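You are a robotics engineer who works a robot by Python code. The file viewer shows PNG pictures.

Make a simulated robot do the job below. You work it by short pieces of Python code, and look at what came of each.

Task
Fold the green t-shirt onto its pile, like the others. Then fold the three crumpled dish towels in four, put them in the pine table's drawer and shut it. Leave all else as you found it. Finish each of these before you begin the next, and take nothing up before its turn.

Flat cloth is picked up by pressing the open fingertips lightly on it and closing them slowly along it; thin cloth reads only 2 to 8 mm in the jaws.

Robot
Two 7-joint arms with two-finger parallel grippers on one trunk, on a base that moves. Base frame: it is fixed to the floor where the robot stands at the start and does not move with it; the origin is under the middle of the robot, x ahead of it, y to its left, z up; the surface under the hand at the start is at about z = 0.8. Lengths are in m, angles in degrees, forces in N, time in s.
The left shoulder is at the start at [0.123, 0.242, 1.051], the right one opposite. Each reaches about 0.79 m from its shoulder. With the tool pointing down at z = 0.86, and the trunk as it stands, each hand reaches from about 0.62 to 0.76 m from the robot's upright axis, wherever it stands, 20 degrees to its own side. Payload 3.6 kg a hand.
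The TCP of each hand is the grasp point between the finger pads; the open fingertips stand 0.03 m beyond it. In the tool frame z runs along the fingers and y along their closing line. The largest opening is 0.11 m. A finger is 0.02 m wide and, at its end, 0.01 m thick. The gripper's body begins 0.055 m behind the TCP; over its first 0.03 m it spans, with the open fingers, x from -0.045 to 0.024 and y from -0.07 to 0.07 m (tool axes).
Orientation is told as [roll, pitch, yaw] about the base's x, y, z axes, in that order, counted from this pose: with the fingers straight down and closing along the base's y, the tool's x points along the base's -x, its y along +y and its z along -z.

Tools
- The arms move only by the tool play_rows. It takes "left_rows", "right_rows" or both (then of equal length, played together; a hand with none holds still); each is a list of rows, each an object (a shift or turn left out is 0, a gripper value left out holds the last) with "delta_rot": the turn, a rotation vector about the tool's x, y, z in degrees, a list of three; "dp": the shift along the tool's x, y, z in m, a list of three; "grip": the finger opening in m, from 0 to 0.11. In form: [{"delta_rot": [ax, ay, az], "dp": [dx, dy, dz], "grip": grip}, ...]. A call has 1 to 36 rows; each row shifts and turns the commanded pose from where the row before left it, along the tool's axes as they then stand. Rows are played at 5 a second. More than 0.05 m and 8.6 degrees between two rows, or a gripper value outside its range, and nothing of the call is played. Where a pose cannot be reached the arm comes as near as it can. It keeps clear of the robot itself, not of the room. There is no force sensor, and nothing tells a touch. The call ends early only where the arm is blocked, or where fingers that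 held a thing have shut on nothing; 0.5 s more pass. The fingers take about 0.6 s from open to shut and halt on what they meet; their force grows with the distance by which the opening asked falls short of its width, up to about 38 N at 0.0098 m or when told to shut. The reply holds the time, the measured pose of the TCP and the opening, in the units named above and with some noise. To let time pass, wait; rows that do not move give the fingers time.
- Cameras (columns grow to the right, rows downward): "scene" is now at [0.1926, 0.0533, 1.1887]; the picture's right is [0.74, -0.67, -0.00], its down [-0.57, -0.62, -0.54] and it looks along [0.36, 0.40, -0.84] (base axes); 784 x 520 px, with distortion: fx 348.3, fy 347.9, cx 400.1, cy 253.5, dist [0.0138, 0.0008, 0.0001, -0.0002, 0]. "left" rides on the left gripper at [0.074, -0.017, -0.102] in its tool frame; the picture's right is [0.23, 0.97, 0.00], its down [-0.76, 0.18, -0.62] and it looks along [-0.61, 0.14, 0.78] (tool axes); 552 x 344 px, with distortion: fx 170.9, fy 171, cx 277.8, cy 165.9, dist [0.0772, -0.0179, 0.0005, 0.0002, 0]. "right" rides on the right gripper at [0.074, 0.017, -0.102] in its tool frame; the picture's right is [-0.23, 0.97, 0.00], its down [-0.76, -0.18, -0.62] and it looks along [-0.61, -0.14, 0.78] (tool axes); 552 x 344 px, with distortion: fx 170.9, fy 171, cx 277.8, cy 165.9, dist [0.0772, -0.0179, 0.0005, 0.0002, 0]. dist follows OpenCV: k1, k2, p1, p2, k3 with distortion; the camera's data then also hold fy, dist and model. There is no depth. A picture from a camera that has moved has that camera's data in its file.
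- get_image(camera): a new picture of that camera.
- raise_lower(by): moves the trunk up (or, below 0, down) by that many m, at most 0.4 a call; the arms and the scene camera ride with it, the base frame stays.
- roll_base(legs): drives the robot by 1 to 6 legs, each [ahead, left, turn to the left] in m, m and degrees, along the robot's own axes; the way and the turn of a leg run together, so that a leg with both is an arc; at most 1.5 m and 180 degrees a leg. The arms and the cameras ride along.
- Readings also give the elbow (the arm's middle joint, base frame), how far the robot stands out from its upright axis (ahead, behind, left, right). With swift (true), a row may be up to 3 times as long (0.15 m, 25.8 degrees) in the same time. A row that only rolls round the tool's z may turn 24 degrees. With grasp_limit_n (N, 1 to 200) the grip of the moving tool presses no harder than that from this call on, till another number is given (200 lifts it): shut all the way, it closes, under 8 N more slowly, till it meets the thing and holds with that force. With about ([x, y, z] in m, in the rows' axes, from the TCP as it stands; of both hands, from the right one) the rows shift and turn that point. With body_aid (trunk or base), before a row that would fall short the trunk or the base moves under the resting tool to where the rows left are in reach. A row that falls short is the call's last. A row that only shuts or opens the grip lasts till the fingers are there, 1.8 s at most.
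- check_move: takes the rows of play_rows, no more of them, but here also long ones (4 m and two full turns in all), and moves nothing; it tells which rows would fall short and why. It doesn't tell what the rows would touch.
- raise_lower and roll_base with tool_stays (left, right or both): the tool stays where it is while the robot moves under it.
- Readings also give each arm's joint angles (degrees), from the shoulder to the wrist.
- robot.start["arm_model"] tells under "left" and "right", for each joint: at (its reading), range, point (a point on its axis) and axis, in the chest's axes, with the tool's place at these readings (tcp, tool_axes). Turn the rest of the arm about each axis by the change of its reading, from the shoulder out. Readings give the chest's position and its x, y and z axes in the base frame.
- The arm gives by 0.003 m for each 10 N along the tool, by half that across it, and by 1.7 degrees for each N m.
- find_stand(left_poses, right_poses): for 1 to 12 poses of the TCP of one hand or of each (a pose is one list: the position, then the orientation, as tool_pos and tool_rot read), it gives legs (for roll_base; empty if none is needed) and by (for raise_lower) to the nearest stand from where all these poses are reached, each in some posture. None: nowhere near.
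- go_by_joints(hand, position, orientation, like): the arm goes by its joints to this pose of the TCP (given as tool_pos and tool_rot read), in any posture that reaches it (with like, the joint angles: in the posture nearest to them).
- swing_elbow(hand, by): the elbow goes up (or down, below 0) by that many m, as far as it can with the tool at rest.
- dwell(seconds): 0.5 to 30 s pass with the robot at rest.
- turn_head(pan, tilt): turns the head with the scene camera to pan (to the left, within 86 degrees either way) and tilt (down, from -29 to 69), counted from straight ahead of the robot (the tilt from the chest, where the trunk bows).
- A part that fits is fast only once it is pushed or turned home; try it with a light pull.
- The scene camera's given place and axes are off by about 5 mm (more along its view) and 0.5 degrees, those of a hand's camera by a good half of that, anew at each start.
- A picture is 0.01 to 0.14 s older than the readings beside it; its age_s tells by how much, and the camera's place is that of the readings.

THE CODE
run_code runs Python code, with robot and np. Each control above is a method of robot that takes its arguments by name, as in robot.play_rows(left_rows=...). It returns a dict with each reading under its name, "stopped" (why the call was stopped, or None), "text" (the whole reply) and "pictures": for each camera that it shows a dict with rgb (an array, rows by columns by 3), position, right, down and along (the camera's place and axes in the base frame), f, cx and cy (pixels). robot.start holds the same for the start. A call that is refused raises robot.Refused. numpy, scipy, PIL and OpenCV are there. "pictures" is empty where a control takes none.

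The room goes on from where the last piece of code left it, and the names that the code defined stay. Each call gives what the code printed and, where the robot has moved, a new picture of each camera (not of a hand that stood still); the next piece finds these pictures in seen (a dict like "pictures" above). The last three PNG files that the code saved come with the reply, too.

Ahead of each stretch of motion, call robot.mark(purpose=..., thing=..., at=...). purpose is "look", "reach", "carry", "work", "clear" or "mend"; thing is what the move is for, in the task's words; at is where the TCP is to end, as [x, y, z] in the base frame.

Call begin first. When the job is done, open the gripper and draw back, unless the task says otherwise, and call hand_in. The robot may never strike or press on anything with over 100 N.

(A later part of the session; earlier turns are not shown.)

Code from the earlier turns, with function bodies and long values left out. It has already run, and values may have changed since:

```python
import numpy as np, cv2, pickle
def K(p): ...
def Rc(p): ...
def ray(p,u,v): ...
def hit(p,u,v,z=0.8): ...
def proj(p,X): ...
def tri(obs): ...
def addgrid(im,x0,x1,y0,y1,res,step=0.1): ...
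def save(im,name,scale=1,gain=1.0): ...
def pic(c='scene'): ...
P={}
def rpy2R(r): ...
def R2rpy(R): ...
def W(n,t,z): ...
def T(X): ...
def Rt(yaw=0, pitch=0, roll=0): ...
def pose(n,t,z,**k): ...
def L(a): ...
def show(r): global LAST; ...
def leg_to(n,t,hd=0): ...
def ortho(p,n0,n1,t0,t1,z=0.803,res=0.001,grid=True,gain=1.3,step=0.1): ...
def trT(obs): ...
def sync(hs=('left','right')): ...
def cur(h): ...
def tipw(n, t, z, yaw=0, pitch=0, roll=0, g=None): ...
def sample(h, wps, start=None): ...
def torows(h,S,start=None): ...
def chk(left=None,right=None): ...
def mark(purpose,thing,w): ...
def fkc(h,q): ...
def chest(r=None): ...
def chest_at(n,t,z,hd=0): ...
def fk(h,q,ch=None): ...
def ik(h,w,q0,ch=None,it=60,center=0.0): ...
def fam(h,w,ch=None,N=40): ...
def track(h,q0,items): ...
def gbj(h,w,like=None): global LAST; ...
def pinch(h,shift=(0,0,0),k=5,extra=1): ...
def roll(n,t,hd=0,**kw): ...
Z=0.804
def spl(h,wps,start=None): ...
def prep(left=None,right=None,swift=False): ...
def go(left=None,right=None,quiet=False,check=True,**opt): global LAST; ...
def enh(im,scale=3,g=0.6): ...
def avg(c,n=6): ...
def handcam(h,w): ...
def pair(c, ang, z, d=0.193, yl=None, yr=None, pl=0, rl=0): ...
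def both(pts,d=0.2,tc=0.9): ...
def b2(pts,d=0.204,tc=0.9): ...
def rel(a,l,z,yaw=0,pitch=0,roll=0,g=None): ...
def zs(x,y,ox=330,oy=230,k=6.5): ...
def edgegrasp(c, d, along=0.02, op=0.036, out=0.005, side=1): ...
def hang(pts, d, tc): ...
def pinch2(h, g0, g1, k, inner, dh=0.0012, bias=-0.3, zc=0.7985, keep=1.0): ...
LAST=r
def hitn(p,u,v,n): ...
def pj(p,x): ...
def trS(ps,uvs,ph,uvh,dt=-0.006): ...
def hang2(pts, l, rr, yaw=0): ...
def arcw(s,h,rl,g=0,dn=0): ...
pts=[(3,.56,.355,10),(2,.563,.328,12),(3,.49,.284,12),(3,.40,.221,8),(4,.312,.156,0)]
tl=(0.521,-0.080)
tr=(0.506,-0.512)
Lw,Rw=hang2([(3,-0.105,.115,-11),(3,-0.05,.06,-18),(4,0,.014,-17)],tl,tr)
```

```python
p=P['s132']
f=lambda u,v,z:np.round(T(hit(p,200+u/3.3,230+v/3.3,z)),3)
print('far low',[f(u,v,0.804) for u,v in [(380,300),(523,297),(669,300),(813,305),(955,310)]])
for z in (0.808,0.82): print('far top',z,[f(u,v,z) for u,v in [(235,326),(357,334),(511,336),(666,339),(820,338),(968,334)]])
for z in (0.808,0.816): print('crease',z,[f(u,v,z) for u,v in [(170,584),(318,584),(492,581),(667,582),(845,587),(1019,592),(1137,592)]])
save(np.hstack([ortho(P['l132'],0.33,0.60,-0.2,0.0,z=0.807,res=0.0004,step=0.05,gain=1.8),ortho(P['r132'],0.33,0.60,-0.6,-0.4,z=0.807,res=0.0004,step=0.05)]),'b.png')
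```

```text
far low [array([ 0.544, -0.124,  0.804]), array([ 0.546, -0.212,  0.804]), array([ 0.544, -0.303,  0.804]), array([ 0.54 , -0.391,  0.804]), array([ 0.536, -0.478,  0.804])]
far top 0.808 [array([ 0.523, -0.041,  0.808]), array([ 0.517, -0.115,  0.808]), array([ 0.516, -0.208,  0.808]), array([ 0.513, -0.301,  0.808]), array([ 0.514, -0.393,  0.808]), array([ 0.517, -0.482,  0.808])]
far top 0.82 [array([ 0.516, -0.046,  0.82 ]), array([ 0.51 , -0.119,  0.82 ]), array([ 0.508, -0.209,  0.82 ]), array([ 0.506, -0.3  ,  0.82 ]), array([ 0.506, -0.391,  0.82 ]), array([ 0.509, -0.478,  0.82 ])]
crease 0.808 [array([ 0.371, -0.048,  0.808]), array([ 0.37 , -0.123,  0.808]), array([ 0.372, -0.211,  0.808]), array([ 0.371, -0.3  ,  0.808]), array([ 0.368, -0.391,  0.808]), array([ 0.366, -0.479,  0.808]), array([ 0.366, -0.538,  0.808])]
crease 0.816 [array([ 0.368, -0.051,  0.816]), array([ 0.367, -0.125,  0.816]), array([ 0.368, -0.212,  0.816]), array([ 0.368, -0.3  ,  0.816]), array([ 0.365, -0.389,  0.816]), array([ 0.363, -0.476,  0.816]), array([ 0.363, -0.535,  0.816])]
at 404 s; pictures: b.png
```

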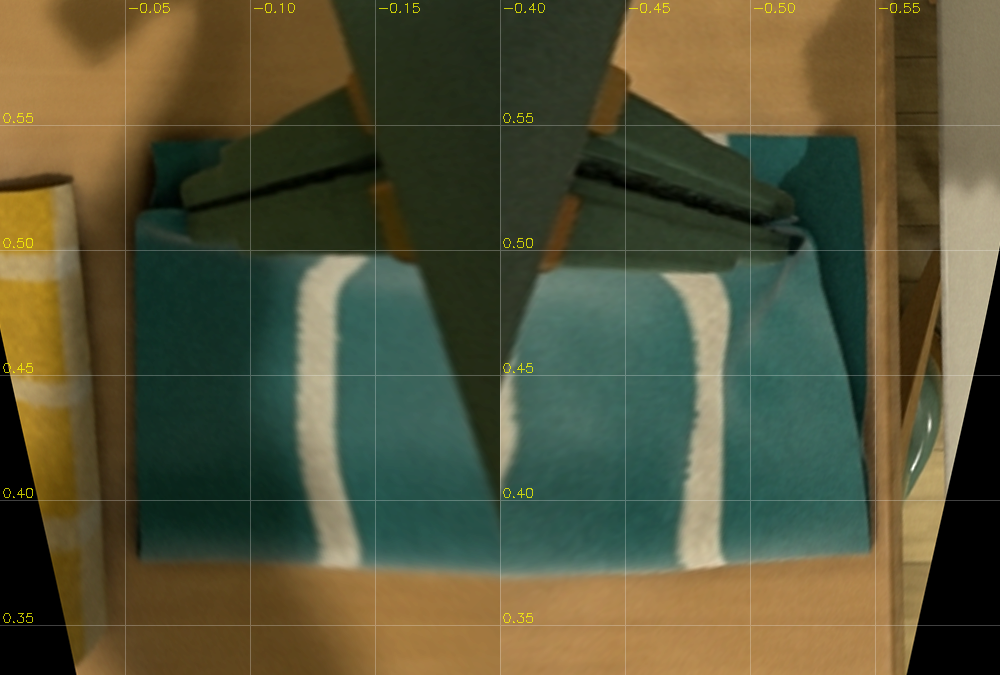

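```python
tl2=(tl[0]+0.009,-0.082); tr2=(tr[0]+0.009,-0.516)
Lw,Rw=hang2([(1,0,.014,-15),(3,.006,.015,-8,.026),(3,.032,.012,4,.026),(3,.030,.07,6,.036)],tl2,tr2)
Rw[2]=(3,tipw(tr2[0]+0.046,tr2[1]-0.004,Z+0.012,90,0,-4,0.026)); Rw[3]=(3,tipw(tr2[0]+0.044,tr2[1]-0.004,Z+0.07,90,0,-6,0.036))
mark('clear','teal dish towel',Rw[-1][1])
go(left=Lw,right=Rw)
P['s133']=avg('scene',3); save(P['s133']['rgb'][230:480,200:620],'a.png',3.3,1.2)
P['r133']=avg('right',3);P['l133']=avg('left',3)
save(np.hstack([ortho(P['l133'],0.33,0.60,-0.2,0.0,z=0.807,res=0.0004,step=0.05,gain=1.8),ortho(P['r133'],0.33,0.60,-0.6,-0.4,z=0.807,res=0.0004,step=0.05)]),'b.png')
```

```text
left ntz [ 0.5561 -0.0809  0.9047] ypr [-90.1  -0.3   6.3] open 0.036 q [71.5, 33.2, -79.5, 76.7, 94.5, -93.5, -18.4] elb [0.3077 0.0915 1.1409]
right ntz [ 0.5563 -0.5196  0.904 ] ypr [89.9 -0.2 -6.1] open 0.036 q [64.7, 31.9, -67.6, 76.0, 90.9, -100.7, -19.3] elb [ 0.2972 -0.6804  1.1152]
t 406.2 base nt [-0.0045 -0.2973] hd -0.2 chest [ 0.033  -0.2963  1.2505] bow 5.6 travel [-0.364, 0.399] out [0.61, 0.32, 0.46, 0.46] stopped None
left 10 rows, meas-cmd [-0.8  1.1  0.9]
right 10 rows, meas-cmd [0.5 0.4 0.2]
at 406 s; pictures: scene, right, left, a.png, b.png
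```

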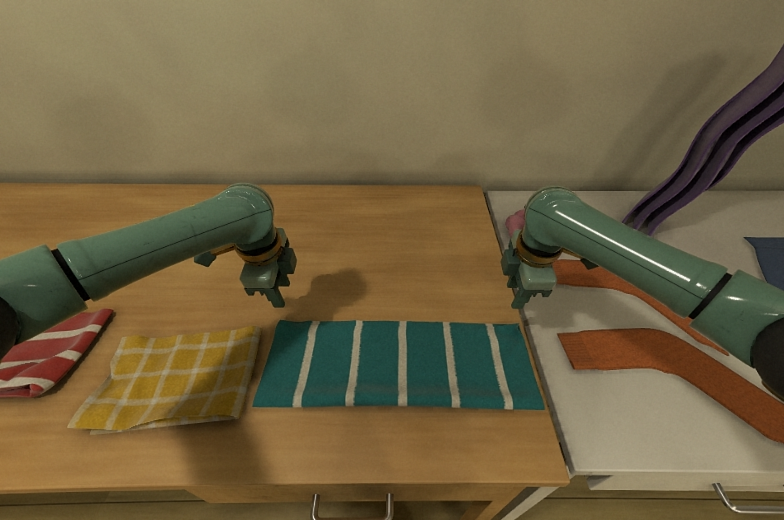

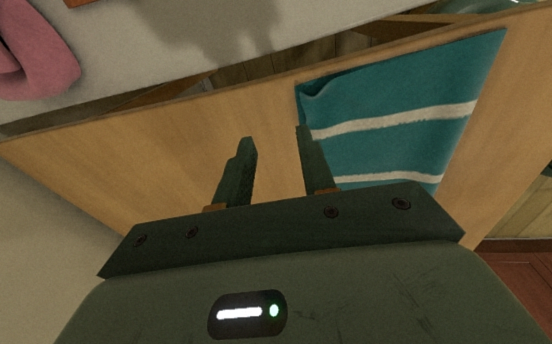

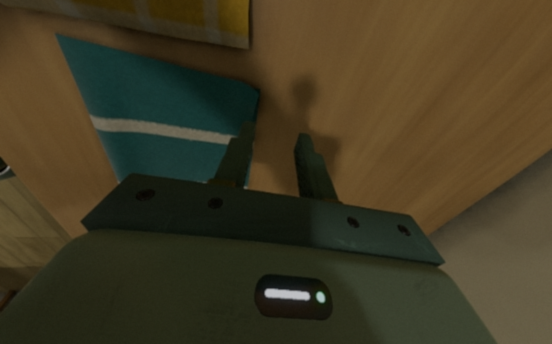

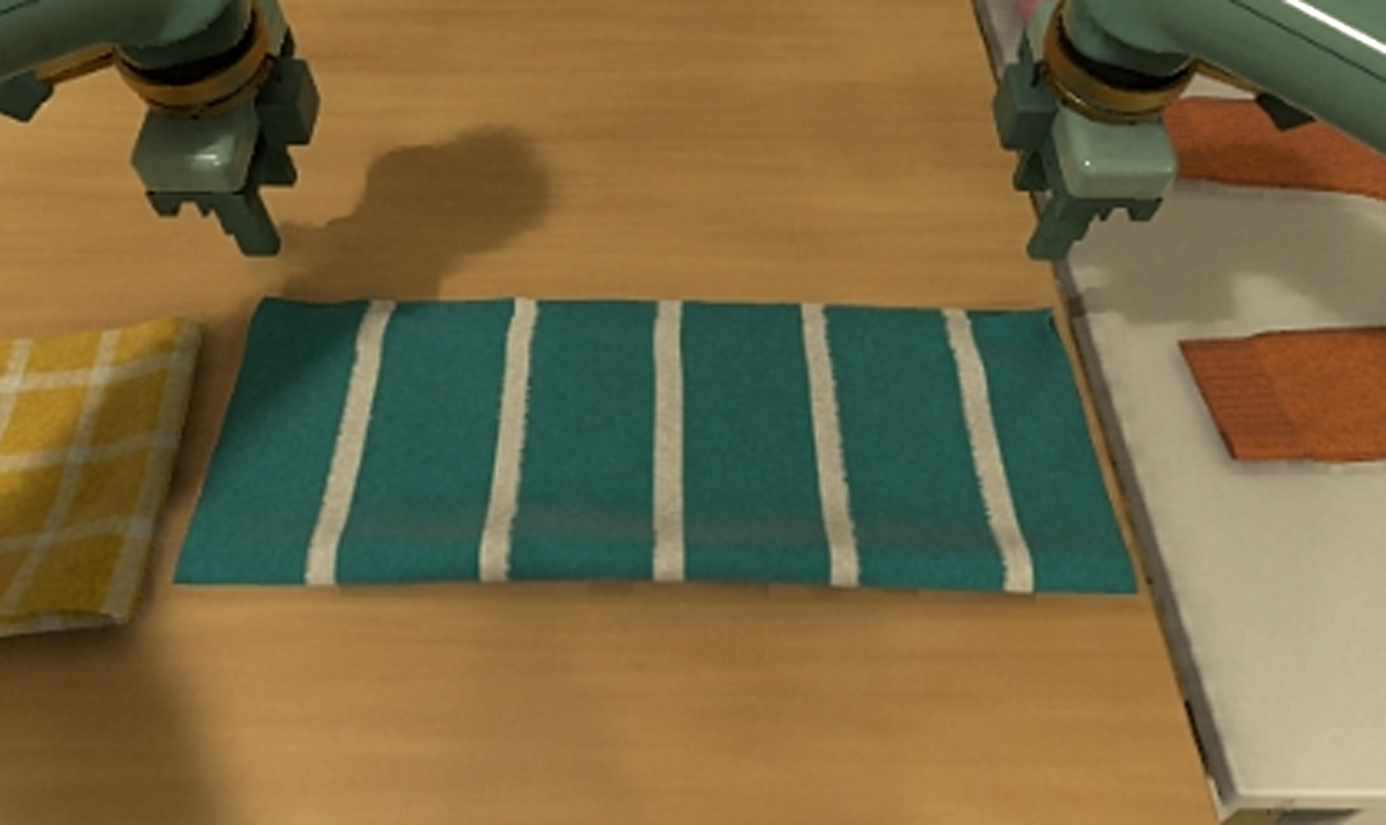

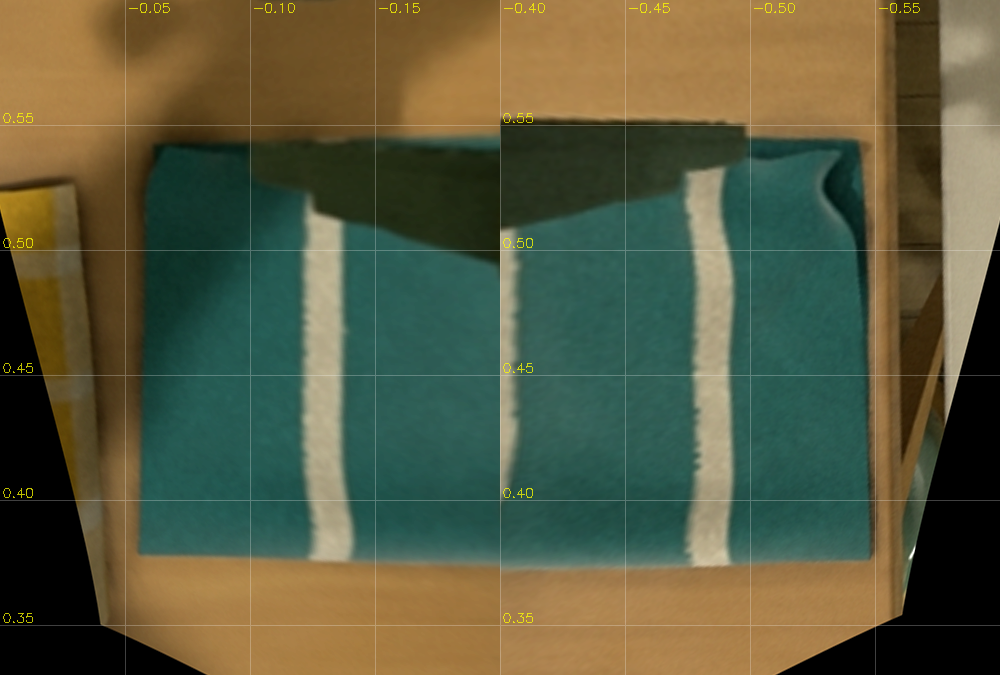

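```python
save(P['s131']['rgb'][460:520,170:590],'a.png',3.3,1.3)
save(np.hstack([P['l131']['rgb'][90:180,205:275],P['r131']['rgb'][130:220,295:365]]),'b.png',9,1.6)
print([k for k in P if k[0]=='s'][-40:])
save(P['s65']['rgb'],'c.png',1.8,1.2)
```

```text
['s77', 's78', 's79', 's82', 's83', 's84', 's85', 's86', 's88', 's89', 's90', 's91', 's93', 's94', 's95', 's96', 's98', 's99', 's100', 's101', 's102', 's103', 's104', 's105', 's107', 's108', 's109', 's110', 's111', 's112', 's113', 's114', 's116', 's117', 's118', 's126', 's129', 's131', 's132', 's133']
at 406 s; pictures: a.png, b.png, c.png
```

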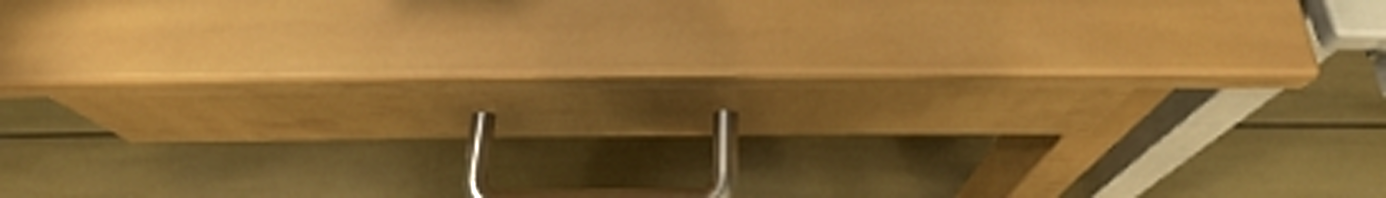

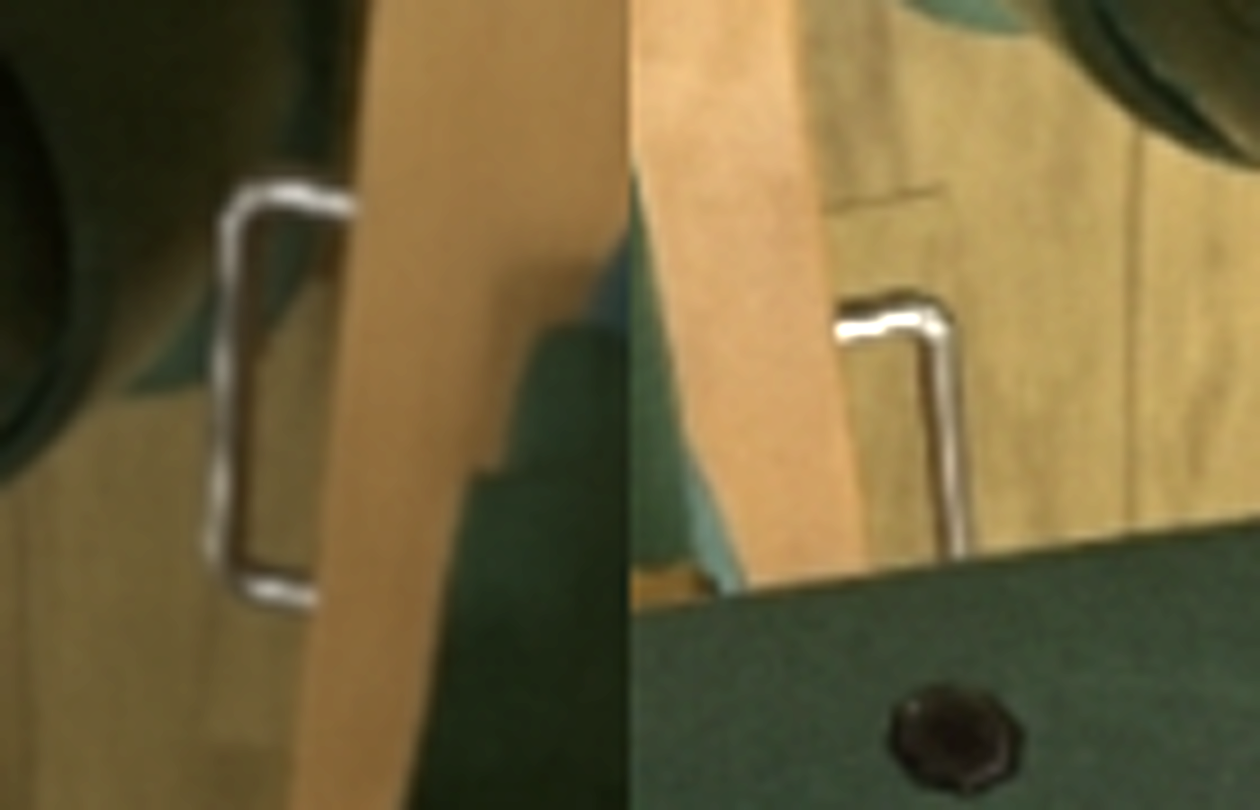

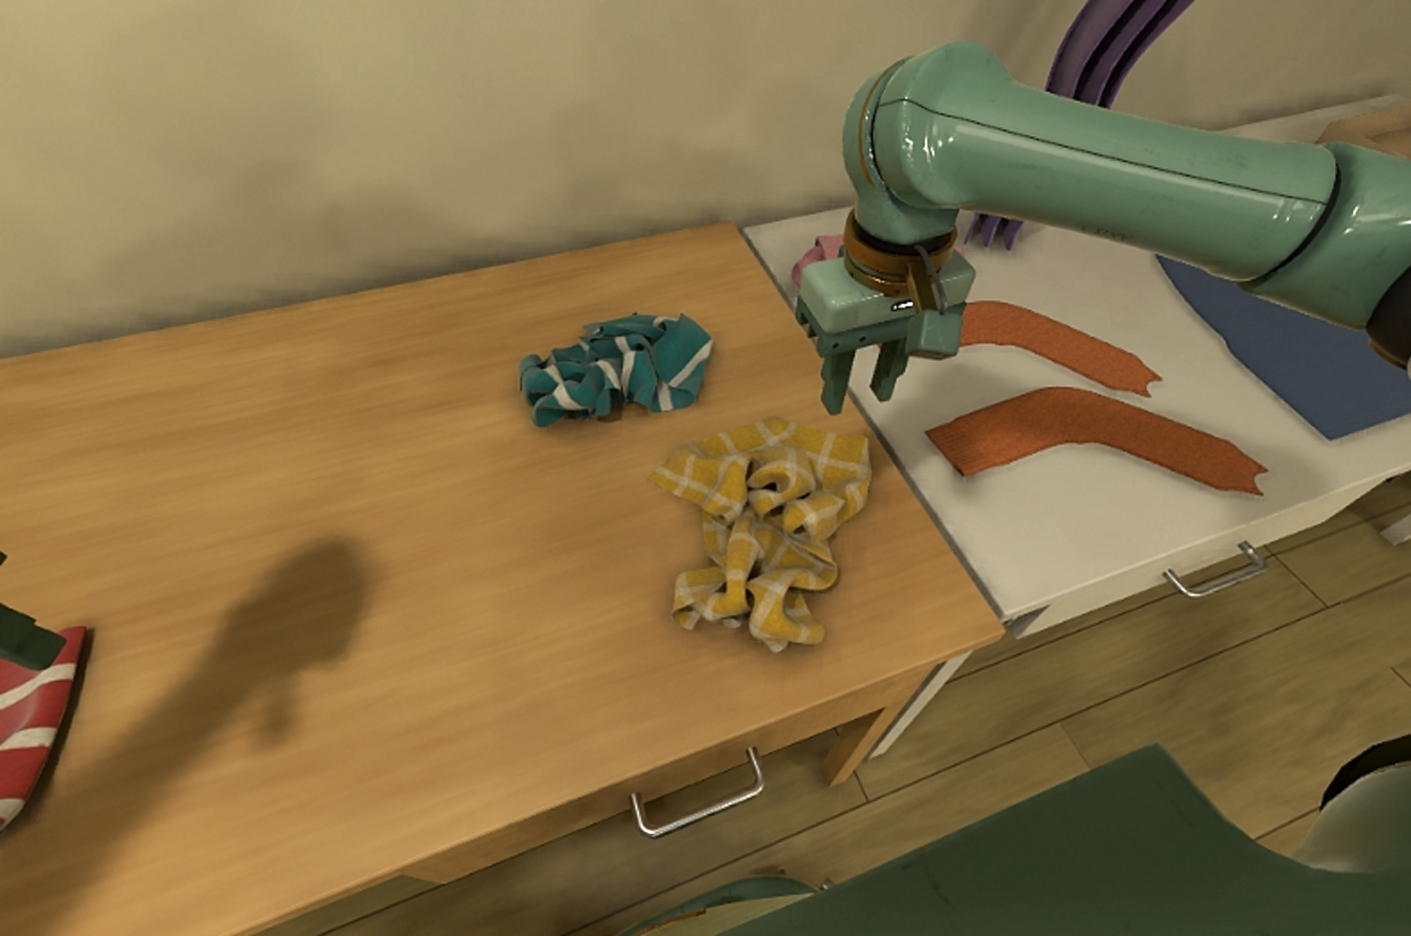

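```python
def sh(p,dt):
    q=dict(p); q['position']=np.array(p['position'])+W(0,dt,0)-W(0,0,0); return q
s131=sh(P['s131'],-0.01); s65=sh(P['s65'],-0.01)
print('L corner',trT([(P['l131'],231,111.8),(s131,314.5,520.2),(s65,359.8,464.2)]))
print('R corner',trT([(P['l131'],229.6,155),(P['r131'],328.7,164.3),(s65,423.1,438.1)]))
print('L root',trT([(s131,170+484/3.3-.35,460+116/3.3-.35),(s65,634/1.8-.2,797/1.8-.2)]))
print('R root',trT([(s131,170+725/3.3-.35,460+113/3.3-.35),(s65,752/1.8-.2,751/1.8-.2)]))
print('front BL',trT([(s131,170+130/3.3-.35,460+141/3.3-.35),(s65,444/1.8-.2,884/1.8-.2)]))
print('front BR',trT([(s131,170+1060/3.3-.35,460+135/3.3-.35),(s65,885/1.8-.2,709/1.8-.2)]))
print(LAST['text'])
```

```text
[ 0.2284 -0.1717  0.7244] [array([1.1, 0.8]), array([-1.2,  1.7]), array([0.2, 0.2])]
L corner [ 0.2284 -0.1717  0.7244]
[ 0.2296 -0.2866  0.723 ] [array([ 0.4, -0.5]), array([0.6, 0.3]), array([ 0.9, -0.7])]
R corner [ 0.2296 -0.2866  0.723 ]
[ 0.2673 -0.1664  0.7052] [array([ 0. , -0.3]), array([0.1, 0.2])]
L root [ 0.2673 -0.1664  0.7052]
[ 0.2653 -0.289   0.7161] [array([0. , 0.2]), array([-0.1, -0.2])]
R root [ 0.2653 -0.289   0.7161]
[0.2649 0.0244 0.6698] [array([ 0.1, -0.5]), array([0.1, 0.4])]
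front BL [0.2649 0.0244 0.6698]
[ 0.2861 -0.4907  0.5493] [array([-0.1, -0.4]), array([0.2, 0.3])]
front BR [ 0.2861 -0.4907  0.5493]
t: 406.2
left_tool_pos: [0.5583, 0.0638, 0.9047]
left_tool_rot: [6.3, 0.3, -75.3]
left_opening: 0.036
left_joint angles: [71.5, 33.2, -79.5, 76.7, 94.5, -93.5, -18.4]
left_elbow: [0.2741, 0.1671, 1.1409]
right_tool_pos: [0.6706, -0.3602, 0.904]
right_tool_rot: [-6.1, 0.2, 104.7]
right_opening: 0.036
right_joint angles: [64.7, 31.9, -67.6, 76.0, 90.9, -100.7, -19.3]
right_elbow: [0.4611, -0.5819, 1.1152]
left joints allow a turn about the tool's z of: [150.0, -190.0]
right joints allow a turn about the tool's z of: [190.0, -150.0]
trunk travel left (down, up): [-0.364, 0.399]
robot x, y, heading: [0.0716, -0.2886, 14.6]
stands out: [0.61, 0.32, 0.46, 0.46]
chest position: [0.1076, -0.278, 1.2505]
chest axes: [[0.9629, 0.2519, -0.0968], [-0.2531, 0.9674, -0.0001], [0.0936, 0.0246, 0.9953]]
head pan, tilt: [0.0, 44.9]
at 406 s; pictures: none, as the robot has not moved
```

```python
wr=tipw(0.478,-0.072,0.865,0,0,-1,0.05)
mark('reach','teal dish towel left end',wr)
roll(0.0,-0.15)
wl=tipw(0.42,0.20,0.98,-45,0,0,0.04)
go(left=[(12,wl)],right=[(6,tipw(0.52,-0.22,0.89,45,0,0,0.045)),(6,wr)])
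P['r135']=avg('right',3);P['s135']=avg('scene',3)
save(ortho(P['r135'],0.33,0.60,-0.25,0.05,z=0.805,res=0.0004,step=0.05),'b.png')
```

```text
left ntz [0.5597 0.0698 0.9042] ypr [-89.8  -0.1   6.1] open 0.036 q [71.4, 33.2, -79.4, 76.5, 94.7, -93.4, -18.6] elb [0.3108 0.2406 1.1412]
right ntz [ 0.5616 -0.3695  0.9039] ypr [90.2 -0.2 -6. ] open 0.036 q [64.7, 31.9, -67.6, 75.9, 91.0, -100.7, -19.4] elb [ 0.302  -0.5318  1.115 ]
t 407.9 base nt [ 0.004  -0.1484] hd -0.2 chest [ 0.0372 -0.1476  1.2502] bow 5.6 travel [-0.364, 0.399] out [0.61, 0.32, 0.46, 0.46] stopped None
left ntz [0.4198 0.198  1.0101] ypr [-45.3  -0.    0.1] open 0.0391 q [80.4, 69.2, -80.9, 113.0, 116.5, -105.8, 31.6] elb [0.1899 0.3738 1.2169]
right ntz [ 0.4784 -0.0728  0.8952] ypr [-0.1 -0.2 -1.2] open 0.0496 q [70.0, -8.4, -82.2, 57.0, 95.3, -104.8, 97.9] elb [ 0.3332 -0.3166  1.121 ]
t 411.0 base nt [ 0.0041 -0.149 ] hd -0.2 chest [ 0.0374 -0.1492  1.2505] bow 5.6 travel [-0.364, 0.399] out [0.53, 0.32, 0.59, 0.3] stopped None
left 12 rows, meas-cmd [-0.2 -2.   0.1]
right 12 rows, meas-cmd [ 0.4 -1.3  0.2]
at 411 s; pictures: scene, right, left, b.png
```

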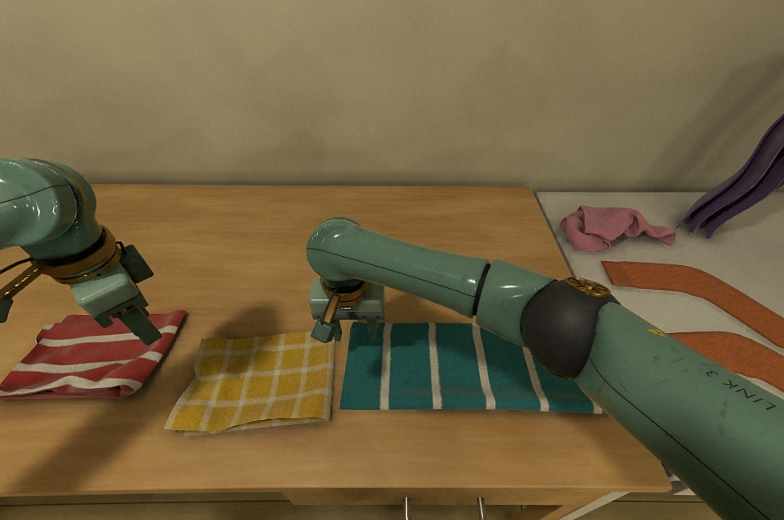

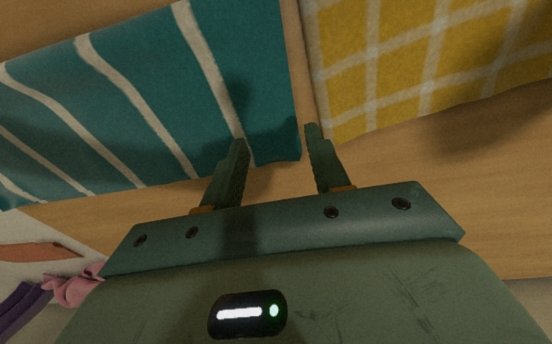

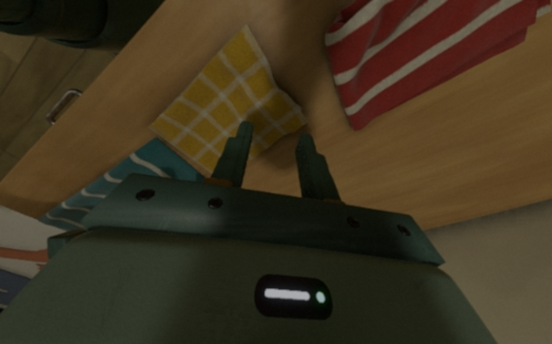

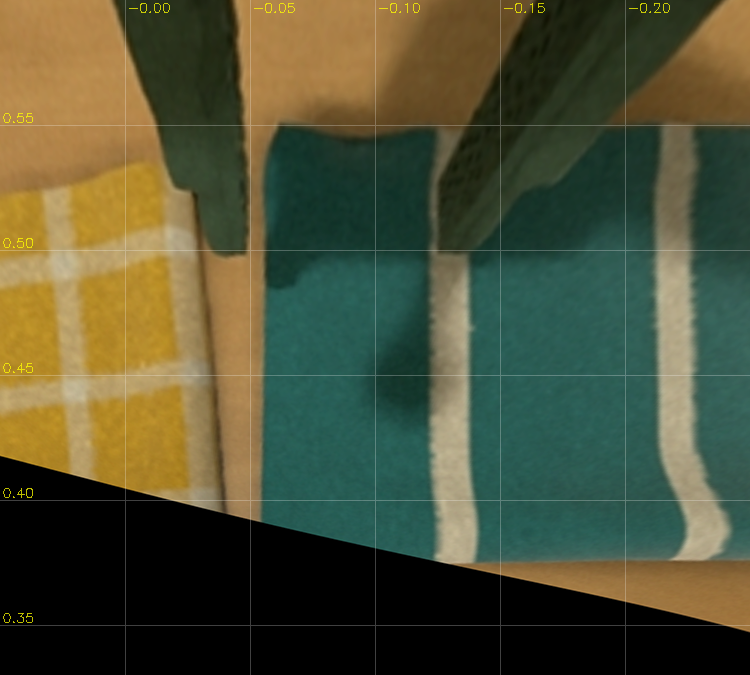

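```python
w=tipw(0.480,-0.0745,0.798,0,0,-1,0.05)
mark('reach','teal dish towel left end',w)
go(right=[(2,tipw(0.480,-0.0745,0.825,0,0,-1,0.05)),(3,w)],quiet=True)
P['r136a']=pic('right')
S=pinch2('right',0.05,0.0,7,-1,dh=0.0015,bias=0.2,zc=0.7975); S=np.vstack([S,S[-1:]])
go(right=S)
P['r136']=avg('right',3)
save(np.hstack([P['r136a']['rgb'][40:240,150:400],P['r136']['rgb'][40:240,150:400]]),'b.png',3,1.6)
```

```text
left ntz [0.4191 0.1983 1.0104] ypr [-45.3  -0.    0.1] open 0.0391 q [80.4, 69.2, -80.9, 112.9, 116.4, -105.8, 31.5] elb [0.1899 0.3738 1.2169]
right ntz [ 0.48   -0.095   0.8334] ypr [ 0.2  0.3 -4.3] open 0.0085 q [64.7, -9.6, -84.3, 48.7, 87.4, -98.2, 90.3] elb [ 0.3186 -0.3096  1.0961]
t 414.1 base nt [ 0.004  -0.1489] hd -0.2 chest [ 0.0362 -0.1491  1.2507] bow 5.5 travel [-0.364, 0.399] out [0.53, 0.32, 0.59, 0.3] stopped None
right 8 rows, meas-cmd [-0.   2.2  6. ]
at 414 s; pictures: scene, right, b.png
```

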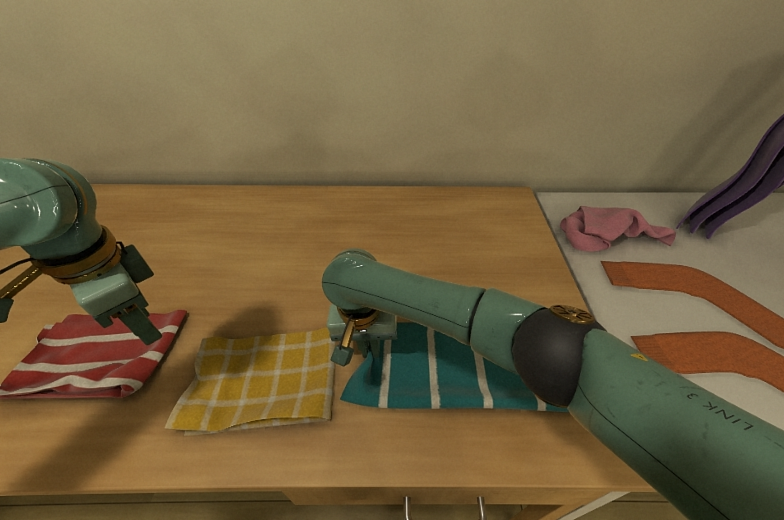

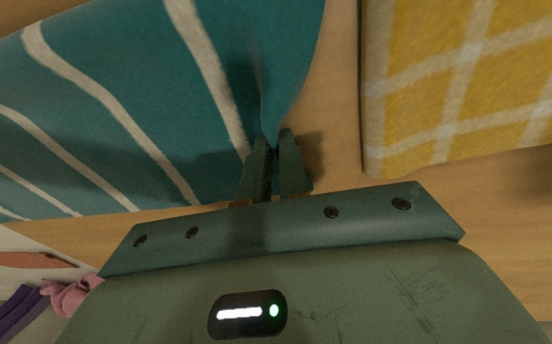

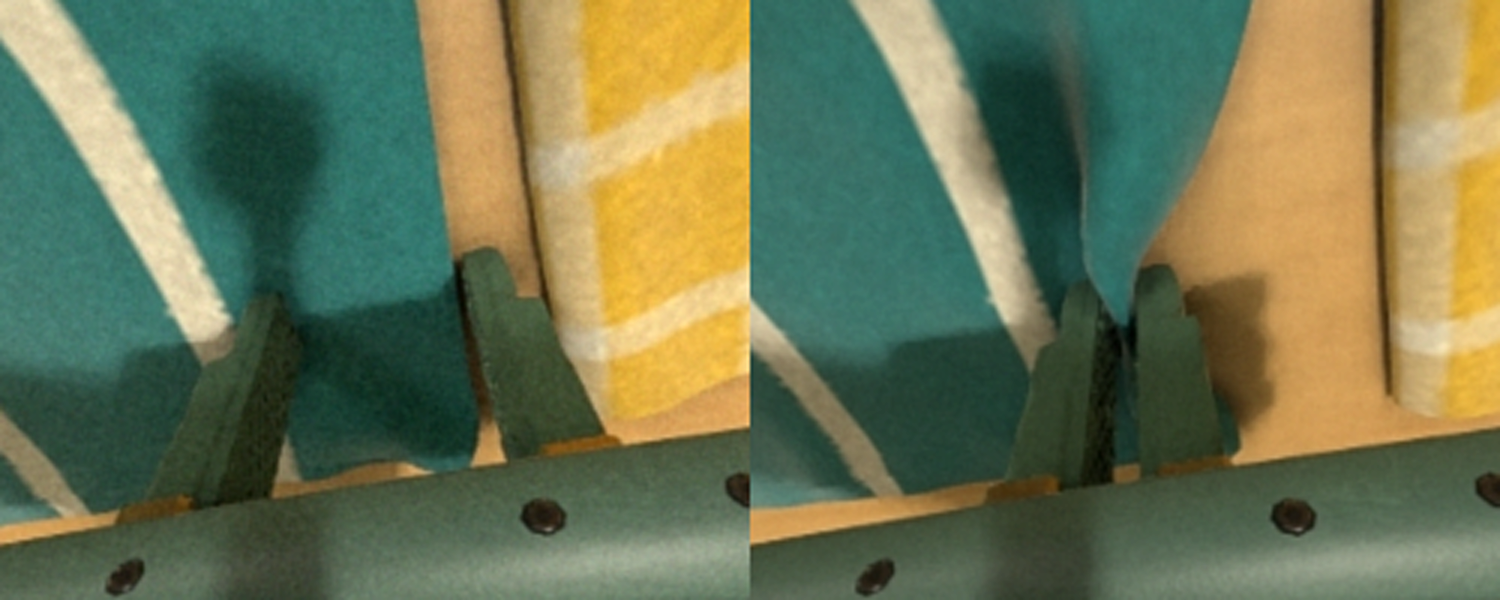

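```python
tf=-0.302; te=-0.547; nn=0.480
w=tipw(nn,tf+0.15,Z+0.11,0,0,8,0)
mark('work','teal dish towel',tipw(nn,te+0.058,Z+0.022,0,0,33))
go(right=[(2,tipw(nn,-0.108,Z+0.035,0,0,0,0)),(3,w)])
P['r137']=avg('right',3);P['s137']=avg('scene',3);P['l137']=avg('left',3)
save(P['r137']['rgb'],'a.png',2.5,1.3);save(P['s137']['rgb'][230:480,250:670],'b.png',3.3,1.3)
```

```text
left ntz [0.4201 0.1981 1.0103] ypr [-45.3  -0.    0.1] open 0.0391 q [80.4, 69.1, -80.9, 112.8, 116.4, -105.8, 31.5] elb [0.19   0.374  1.2181]
right ntz [ 0.4798 -0.1571  0.9435] ypr [-0.2  0.3  8. ] open 0.0078 q [71.0, 14.0, -77.4, 84.3, 101.1, -103.9, 99.7] elb [ 0.3411 -0.4385  1.1271]
t 415.5 base nt [ 0.004 -0.149] hd -0.2 chest [ 0.0371 -0.1493  1.2507] bow 5.5 travel [-0.364, 0.399] out [0.53, 0.32, 0.59, 0.36] stopped None
right 5 rows, meas-cmd [-0.2 -0.9 -0.2]
at 416 s; pictures: scene, right, a.png, b.png
```

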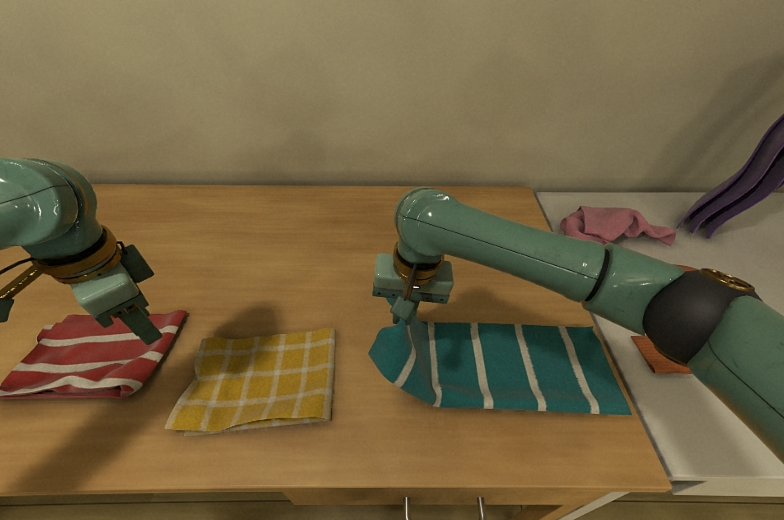

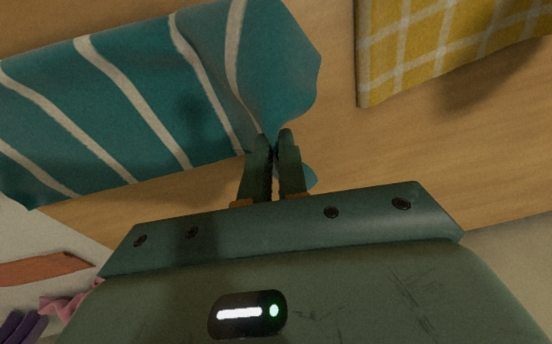

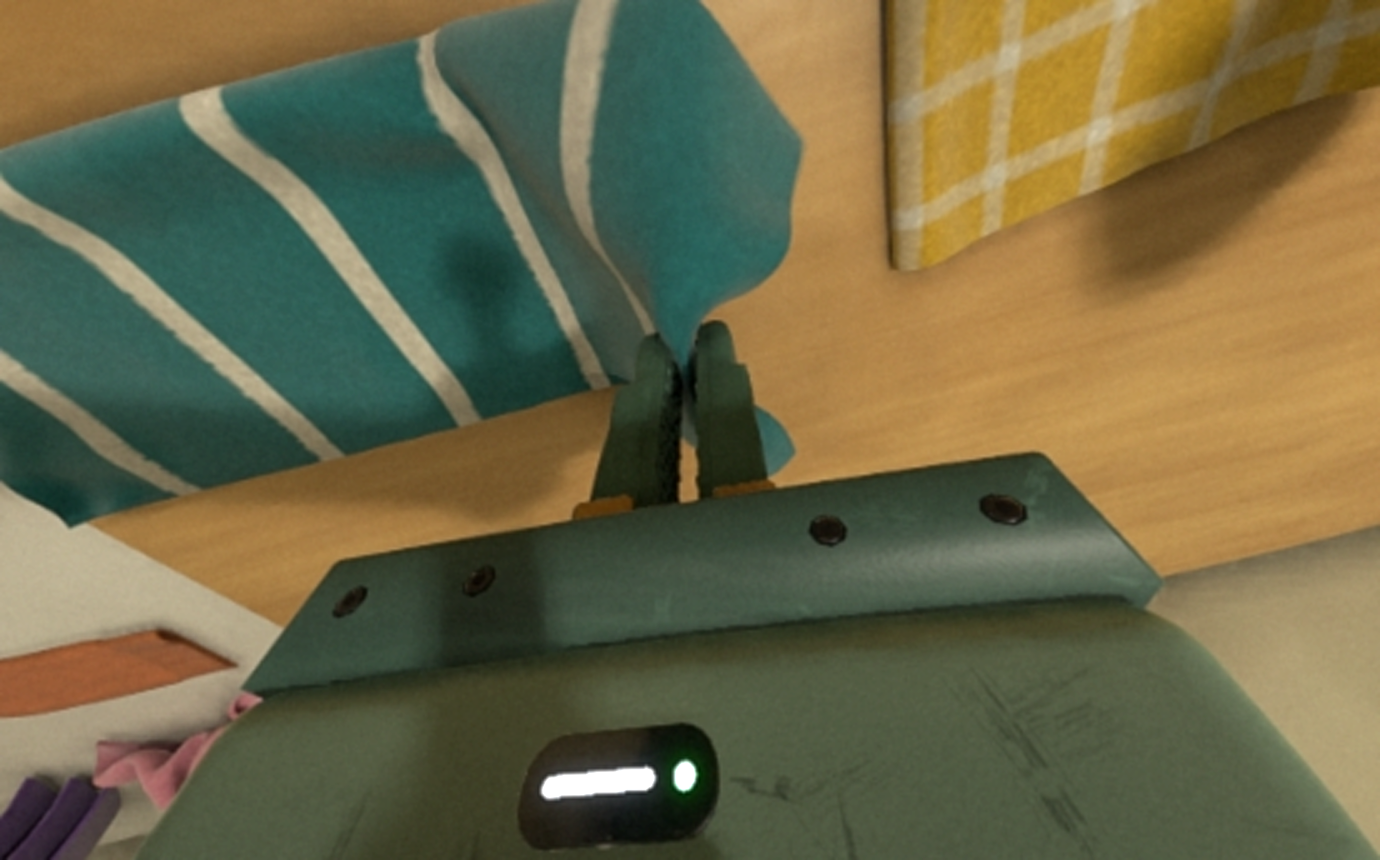

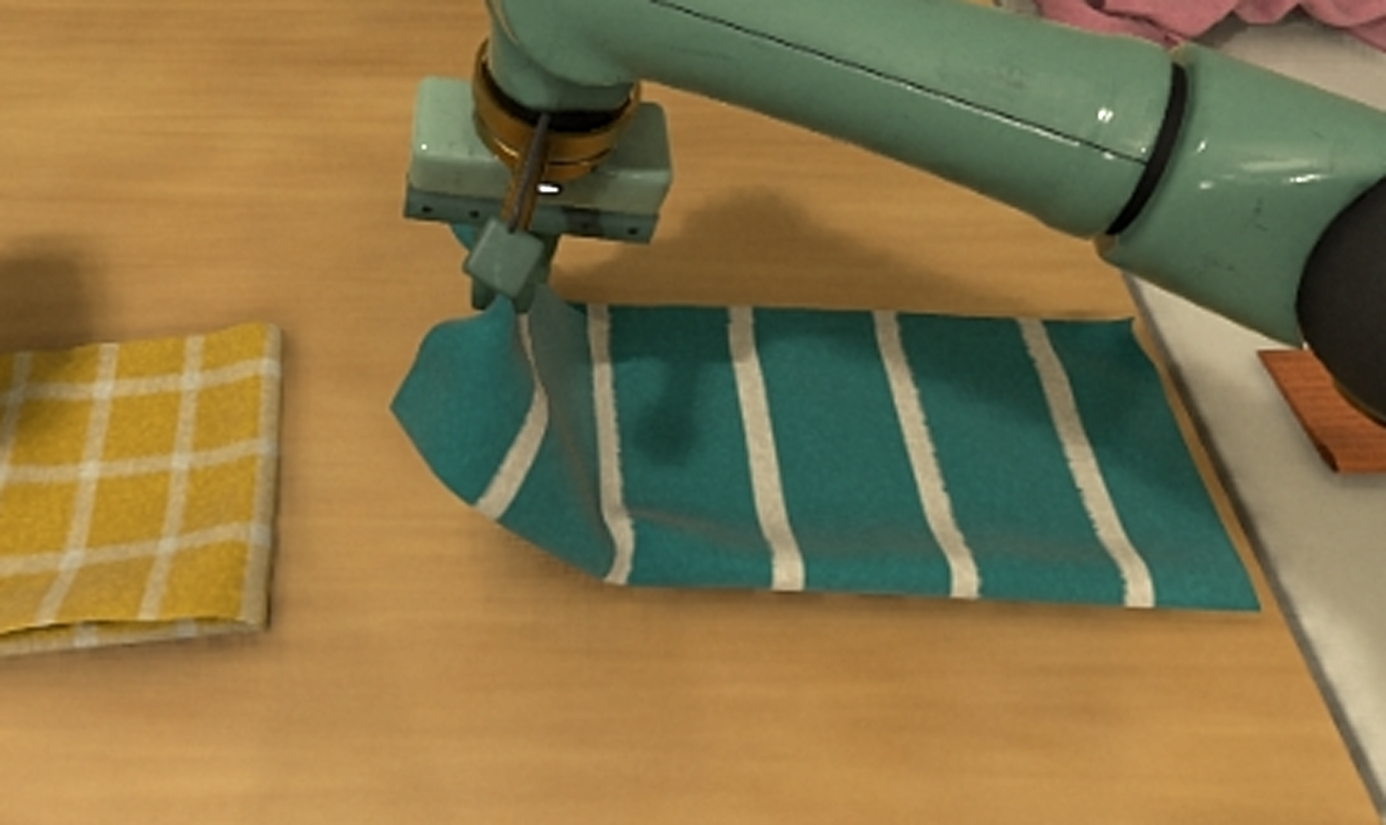

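```python
go(right=[(2,tipw(nn,tf+0.08,Z+0.165,0,0,14,0)),(3,tipw(nn,tf-0.02,Z+0.183,0,0,22,0)),(3,tipw(nn,tf-0.135,Z+0.13,0,0,33,0)),(3,tipw(nn,te+0.075,Z+0.08,0,0,40,0))])
P['r138']=avg('right',3);P['s138']=avg('scene',3)
save(P['r138']['rgb'],'a.png',2.5,1.3);save(P['s138']['rgb'][230:480,350:770],'b.png',3.3,1.3)
```

```text
left ntz [0.4201 0.1981 1.0102] ypr [-45.3  -0.    0.1] open 0.0391 q [80.3, 69.1, -81.0, 112.7, 116.3, -105.7, 31.4] elb [0.1909 0.3736 1.2181]
right ntz [ 0.4798 -0.4927  0.9067] ypr [-0.1 -0.2 40. ] open 0.0075 q [45.4, 55.4, -48.0, 72.9, 133.6, -91.5, 28.5] elb [ 0.197  -0.6354  1.1119]
t 418.8 base nt [ 0.004 -0.149] hd -0.2 chest [ 0.037  -0.1493  1.251 ] bow 5.5 travel [-0.364, 0.399] out [0.53, 0.32, 0.59, 0.56] stopped None
right 12 rows, meas-cmd [-0.2 -1.4 -0.3]
at 419 s; pictures: scene, right, a.png, b.png
```

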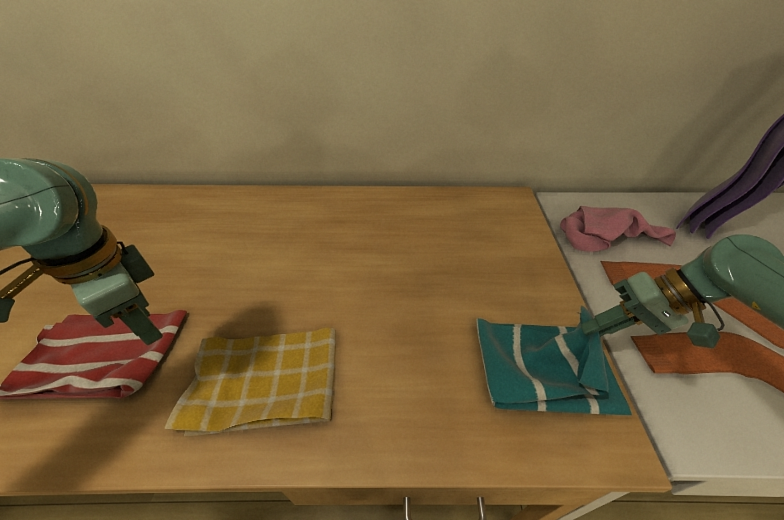

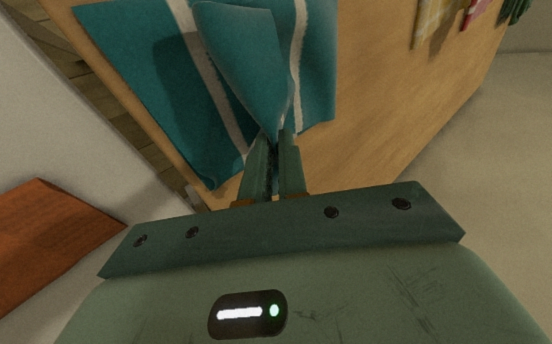

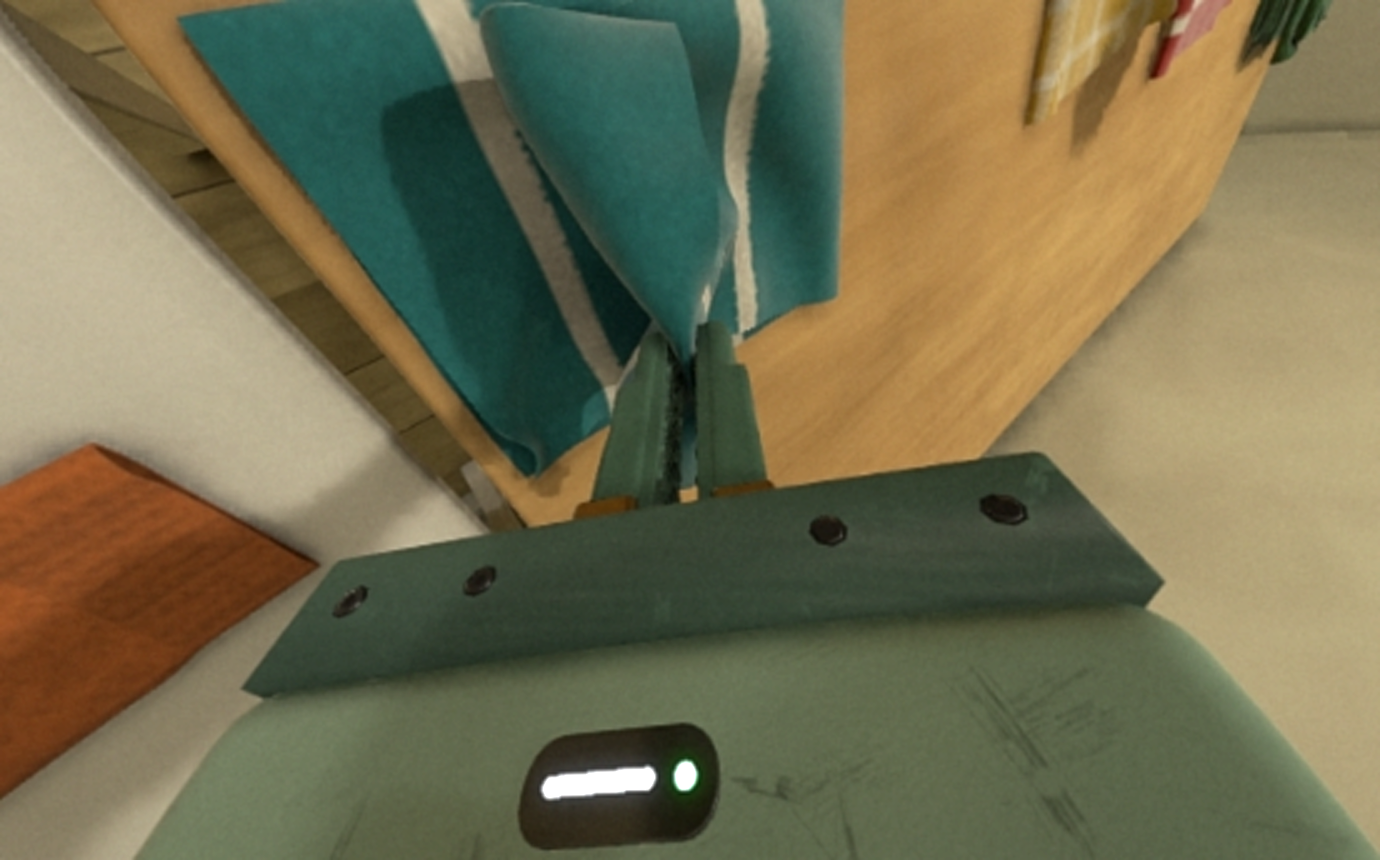

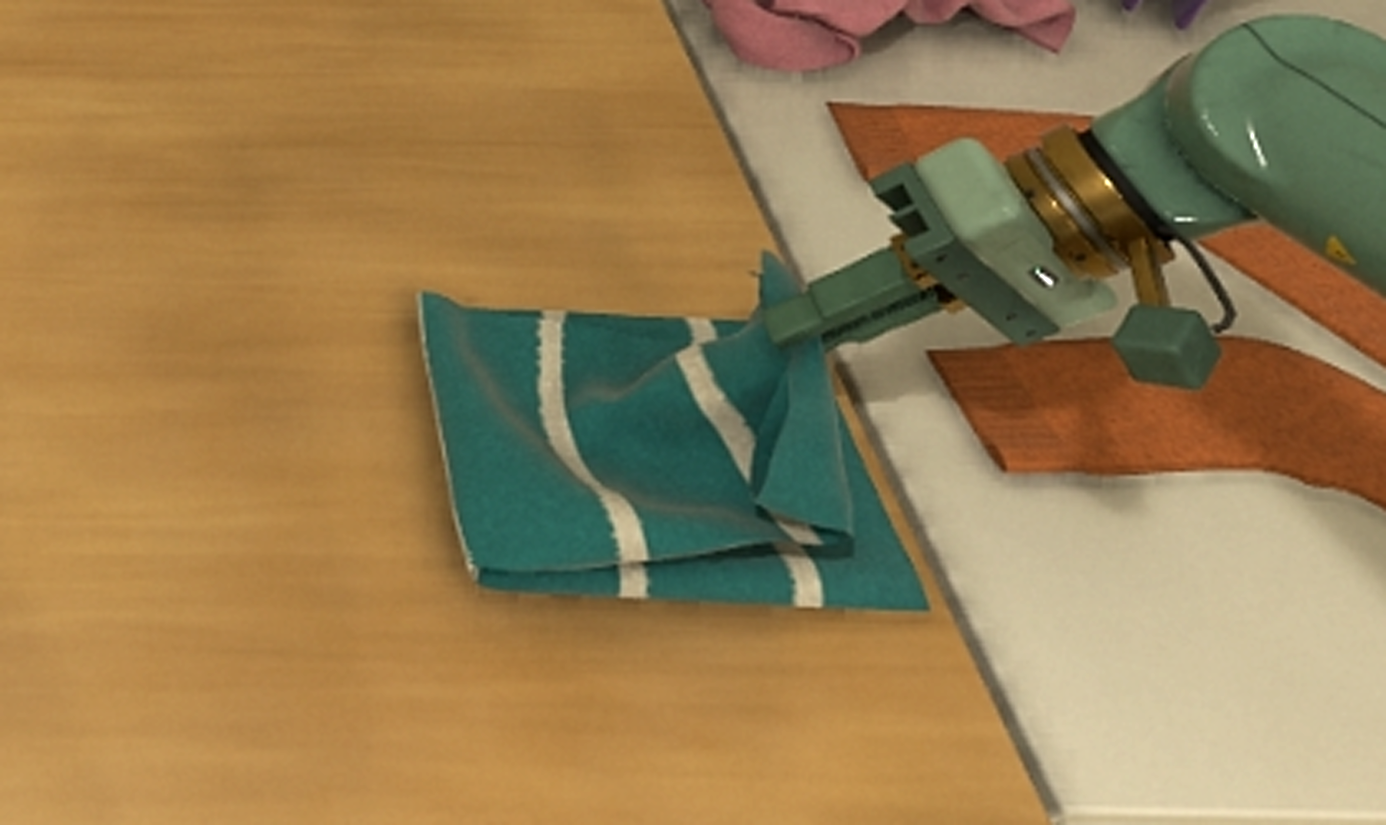

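```python
go(right=[(3,tipw(nn,te+0.056,Z+0.024,0,0,33,0))],quiet=True)
w=tipw(nn,te+0.005,Z+0.085,0,0,-2,0.03)
mark('clear','teal dish towel',w)
go(right=[(3,tipw(nn,te+0.043,Z+0.021,0,0,16,0.024)),(4,tipw(nn,te+0.002,Z+0.014,0,0,-2,0.026)),(3,w)])
P['r139']=avg('right',3);P['s139']=avg('scene',3)
save(P['r139']['rgb'],'a.png',2.5,1.3);save(P['s139']['rgb'][230:480,350:770],'b.png',3.3,1.3)
```

```text
left ntz [0.4204 0.1978 1.0101] ypr [-45.3  -0.1   0.1] open 0.0391 q [80.3, 69.1, -81.0, 112.7, 116.3, -105.7, 31.4] elb [0.1909 0.3736 1.2181]
right ntz [ 0.4794 -0.5421  0.919 ] ypr [-0.1  0.1 -2.2] open 0.0296 q [57.1, 58.1, -61.3, 89.6, 101.3, -103.6, 60.1] elb [ 0.212  -0.6425  1.1449]
t 422.6 base nt [ 0.004 -0.149] hd -0.2 chest [ 0.0373 -0.1495  1.251 ] bow 5.5 travel [-0.364, 0.399] out [0.54, 0.32, 0.59, 0.56] stopped None
right 10 rows, meas-cmd [-0.6 -1.1  0. ]
at 423 s; pictures: scene, right, a.png, b.png
```

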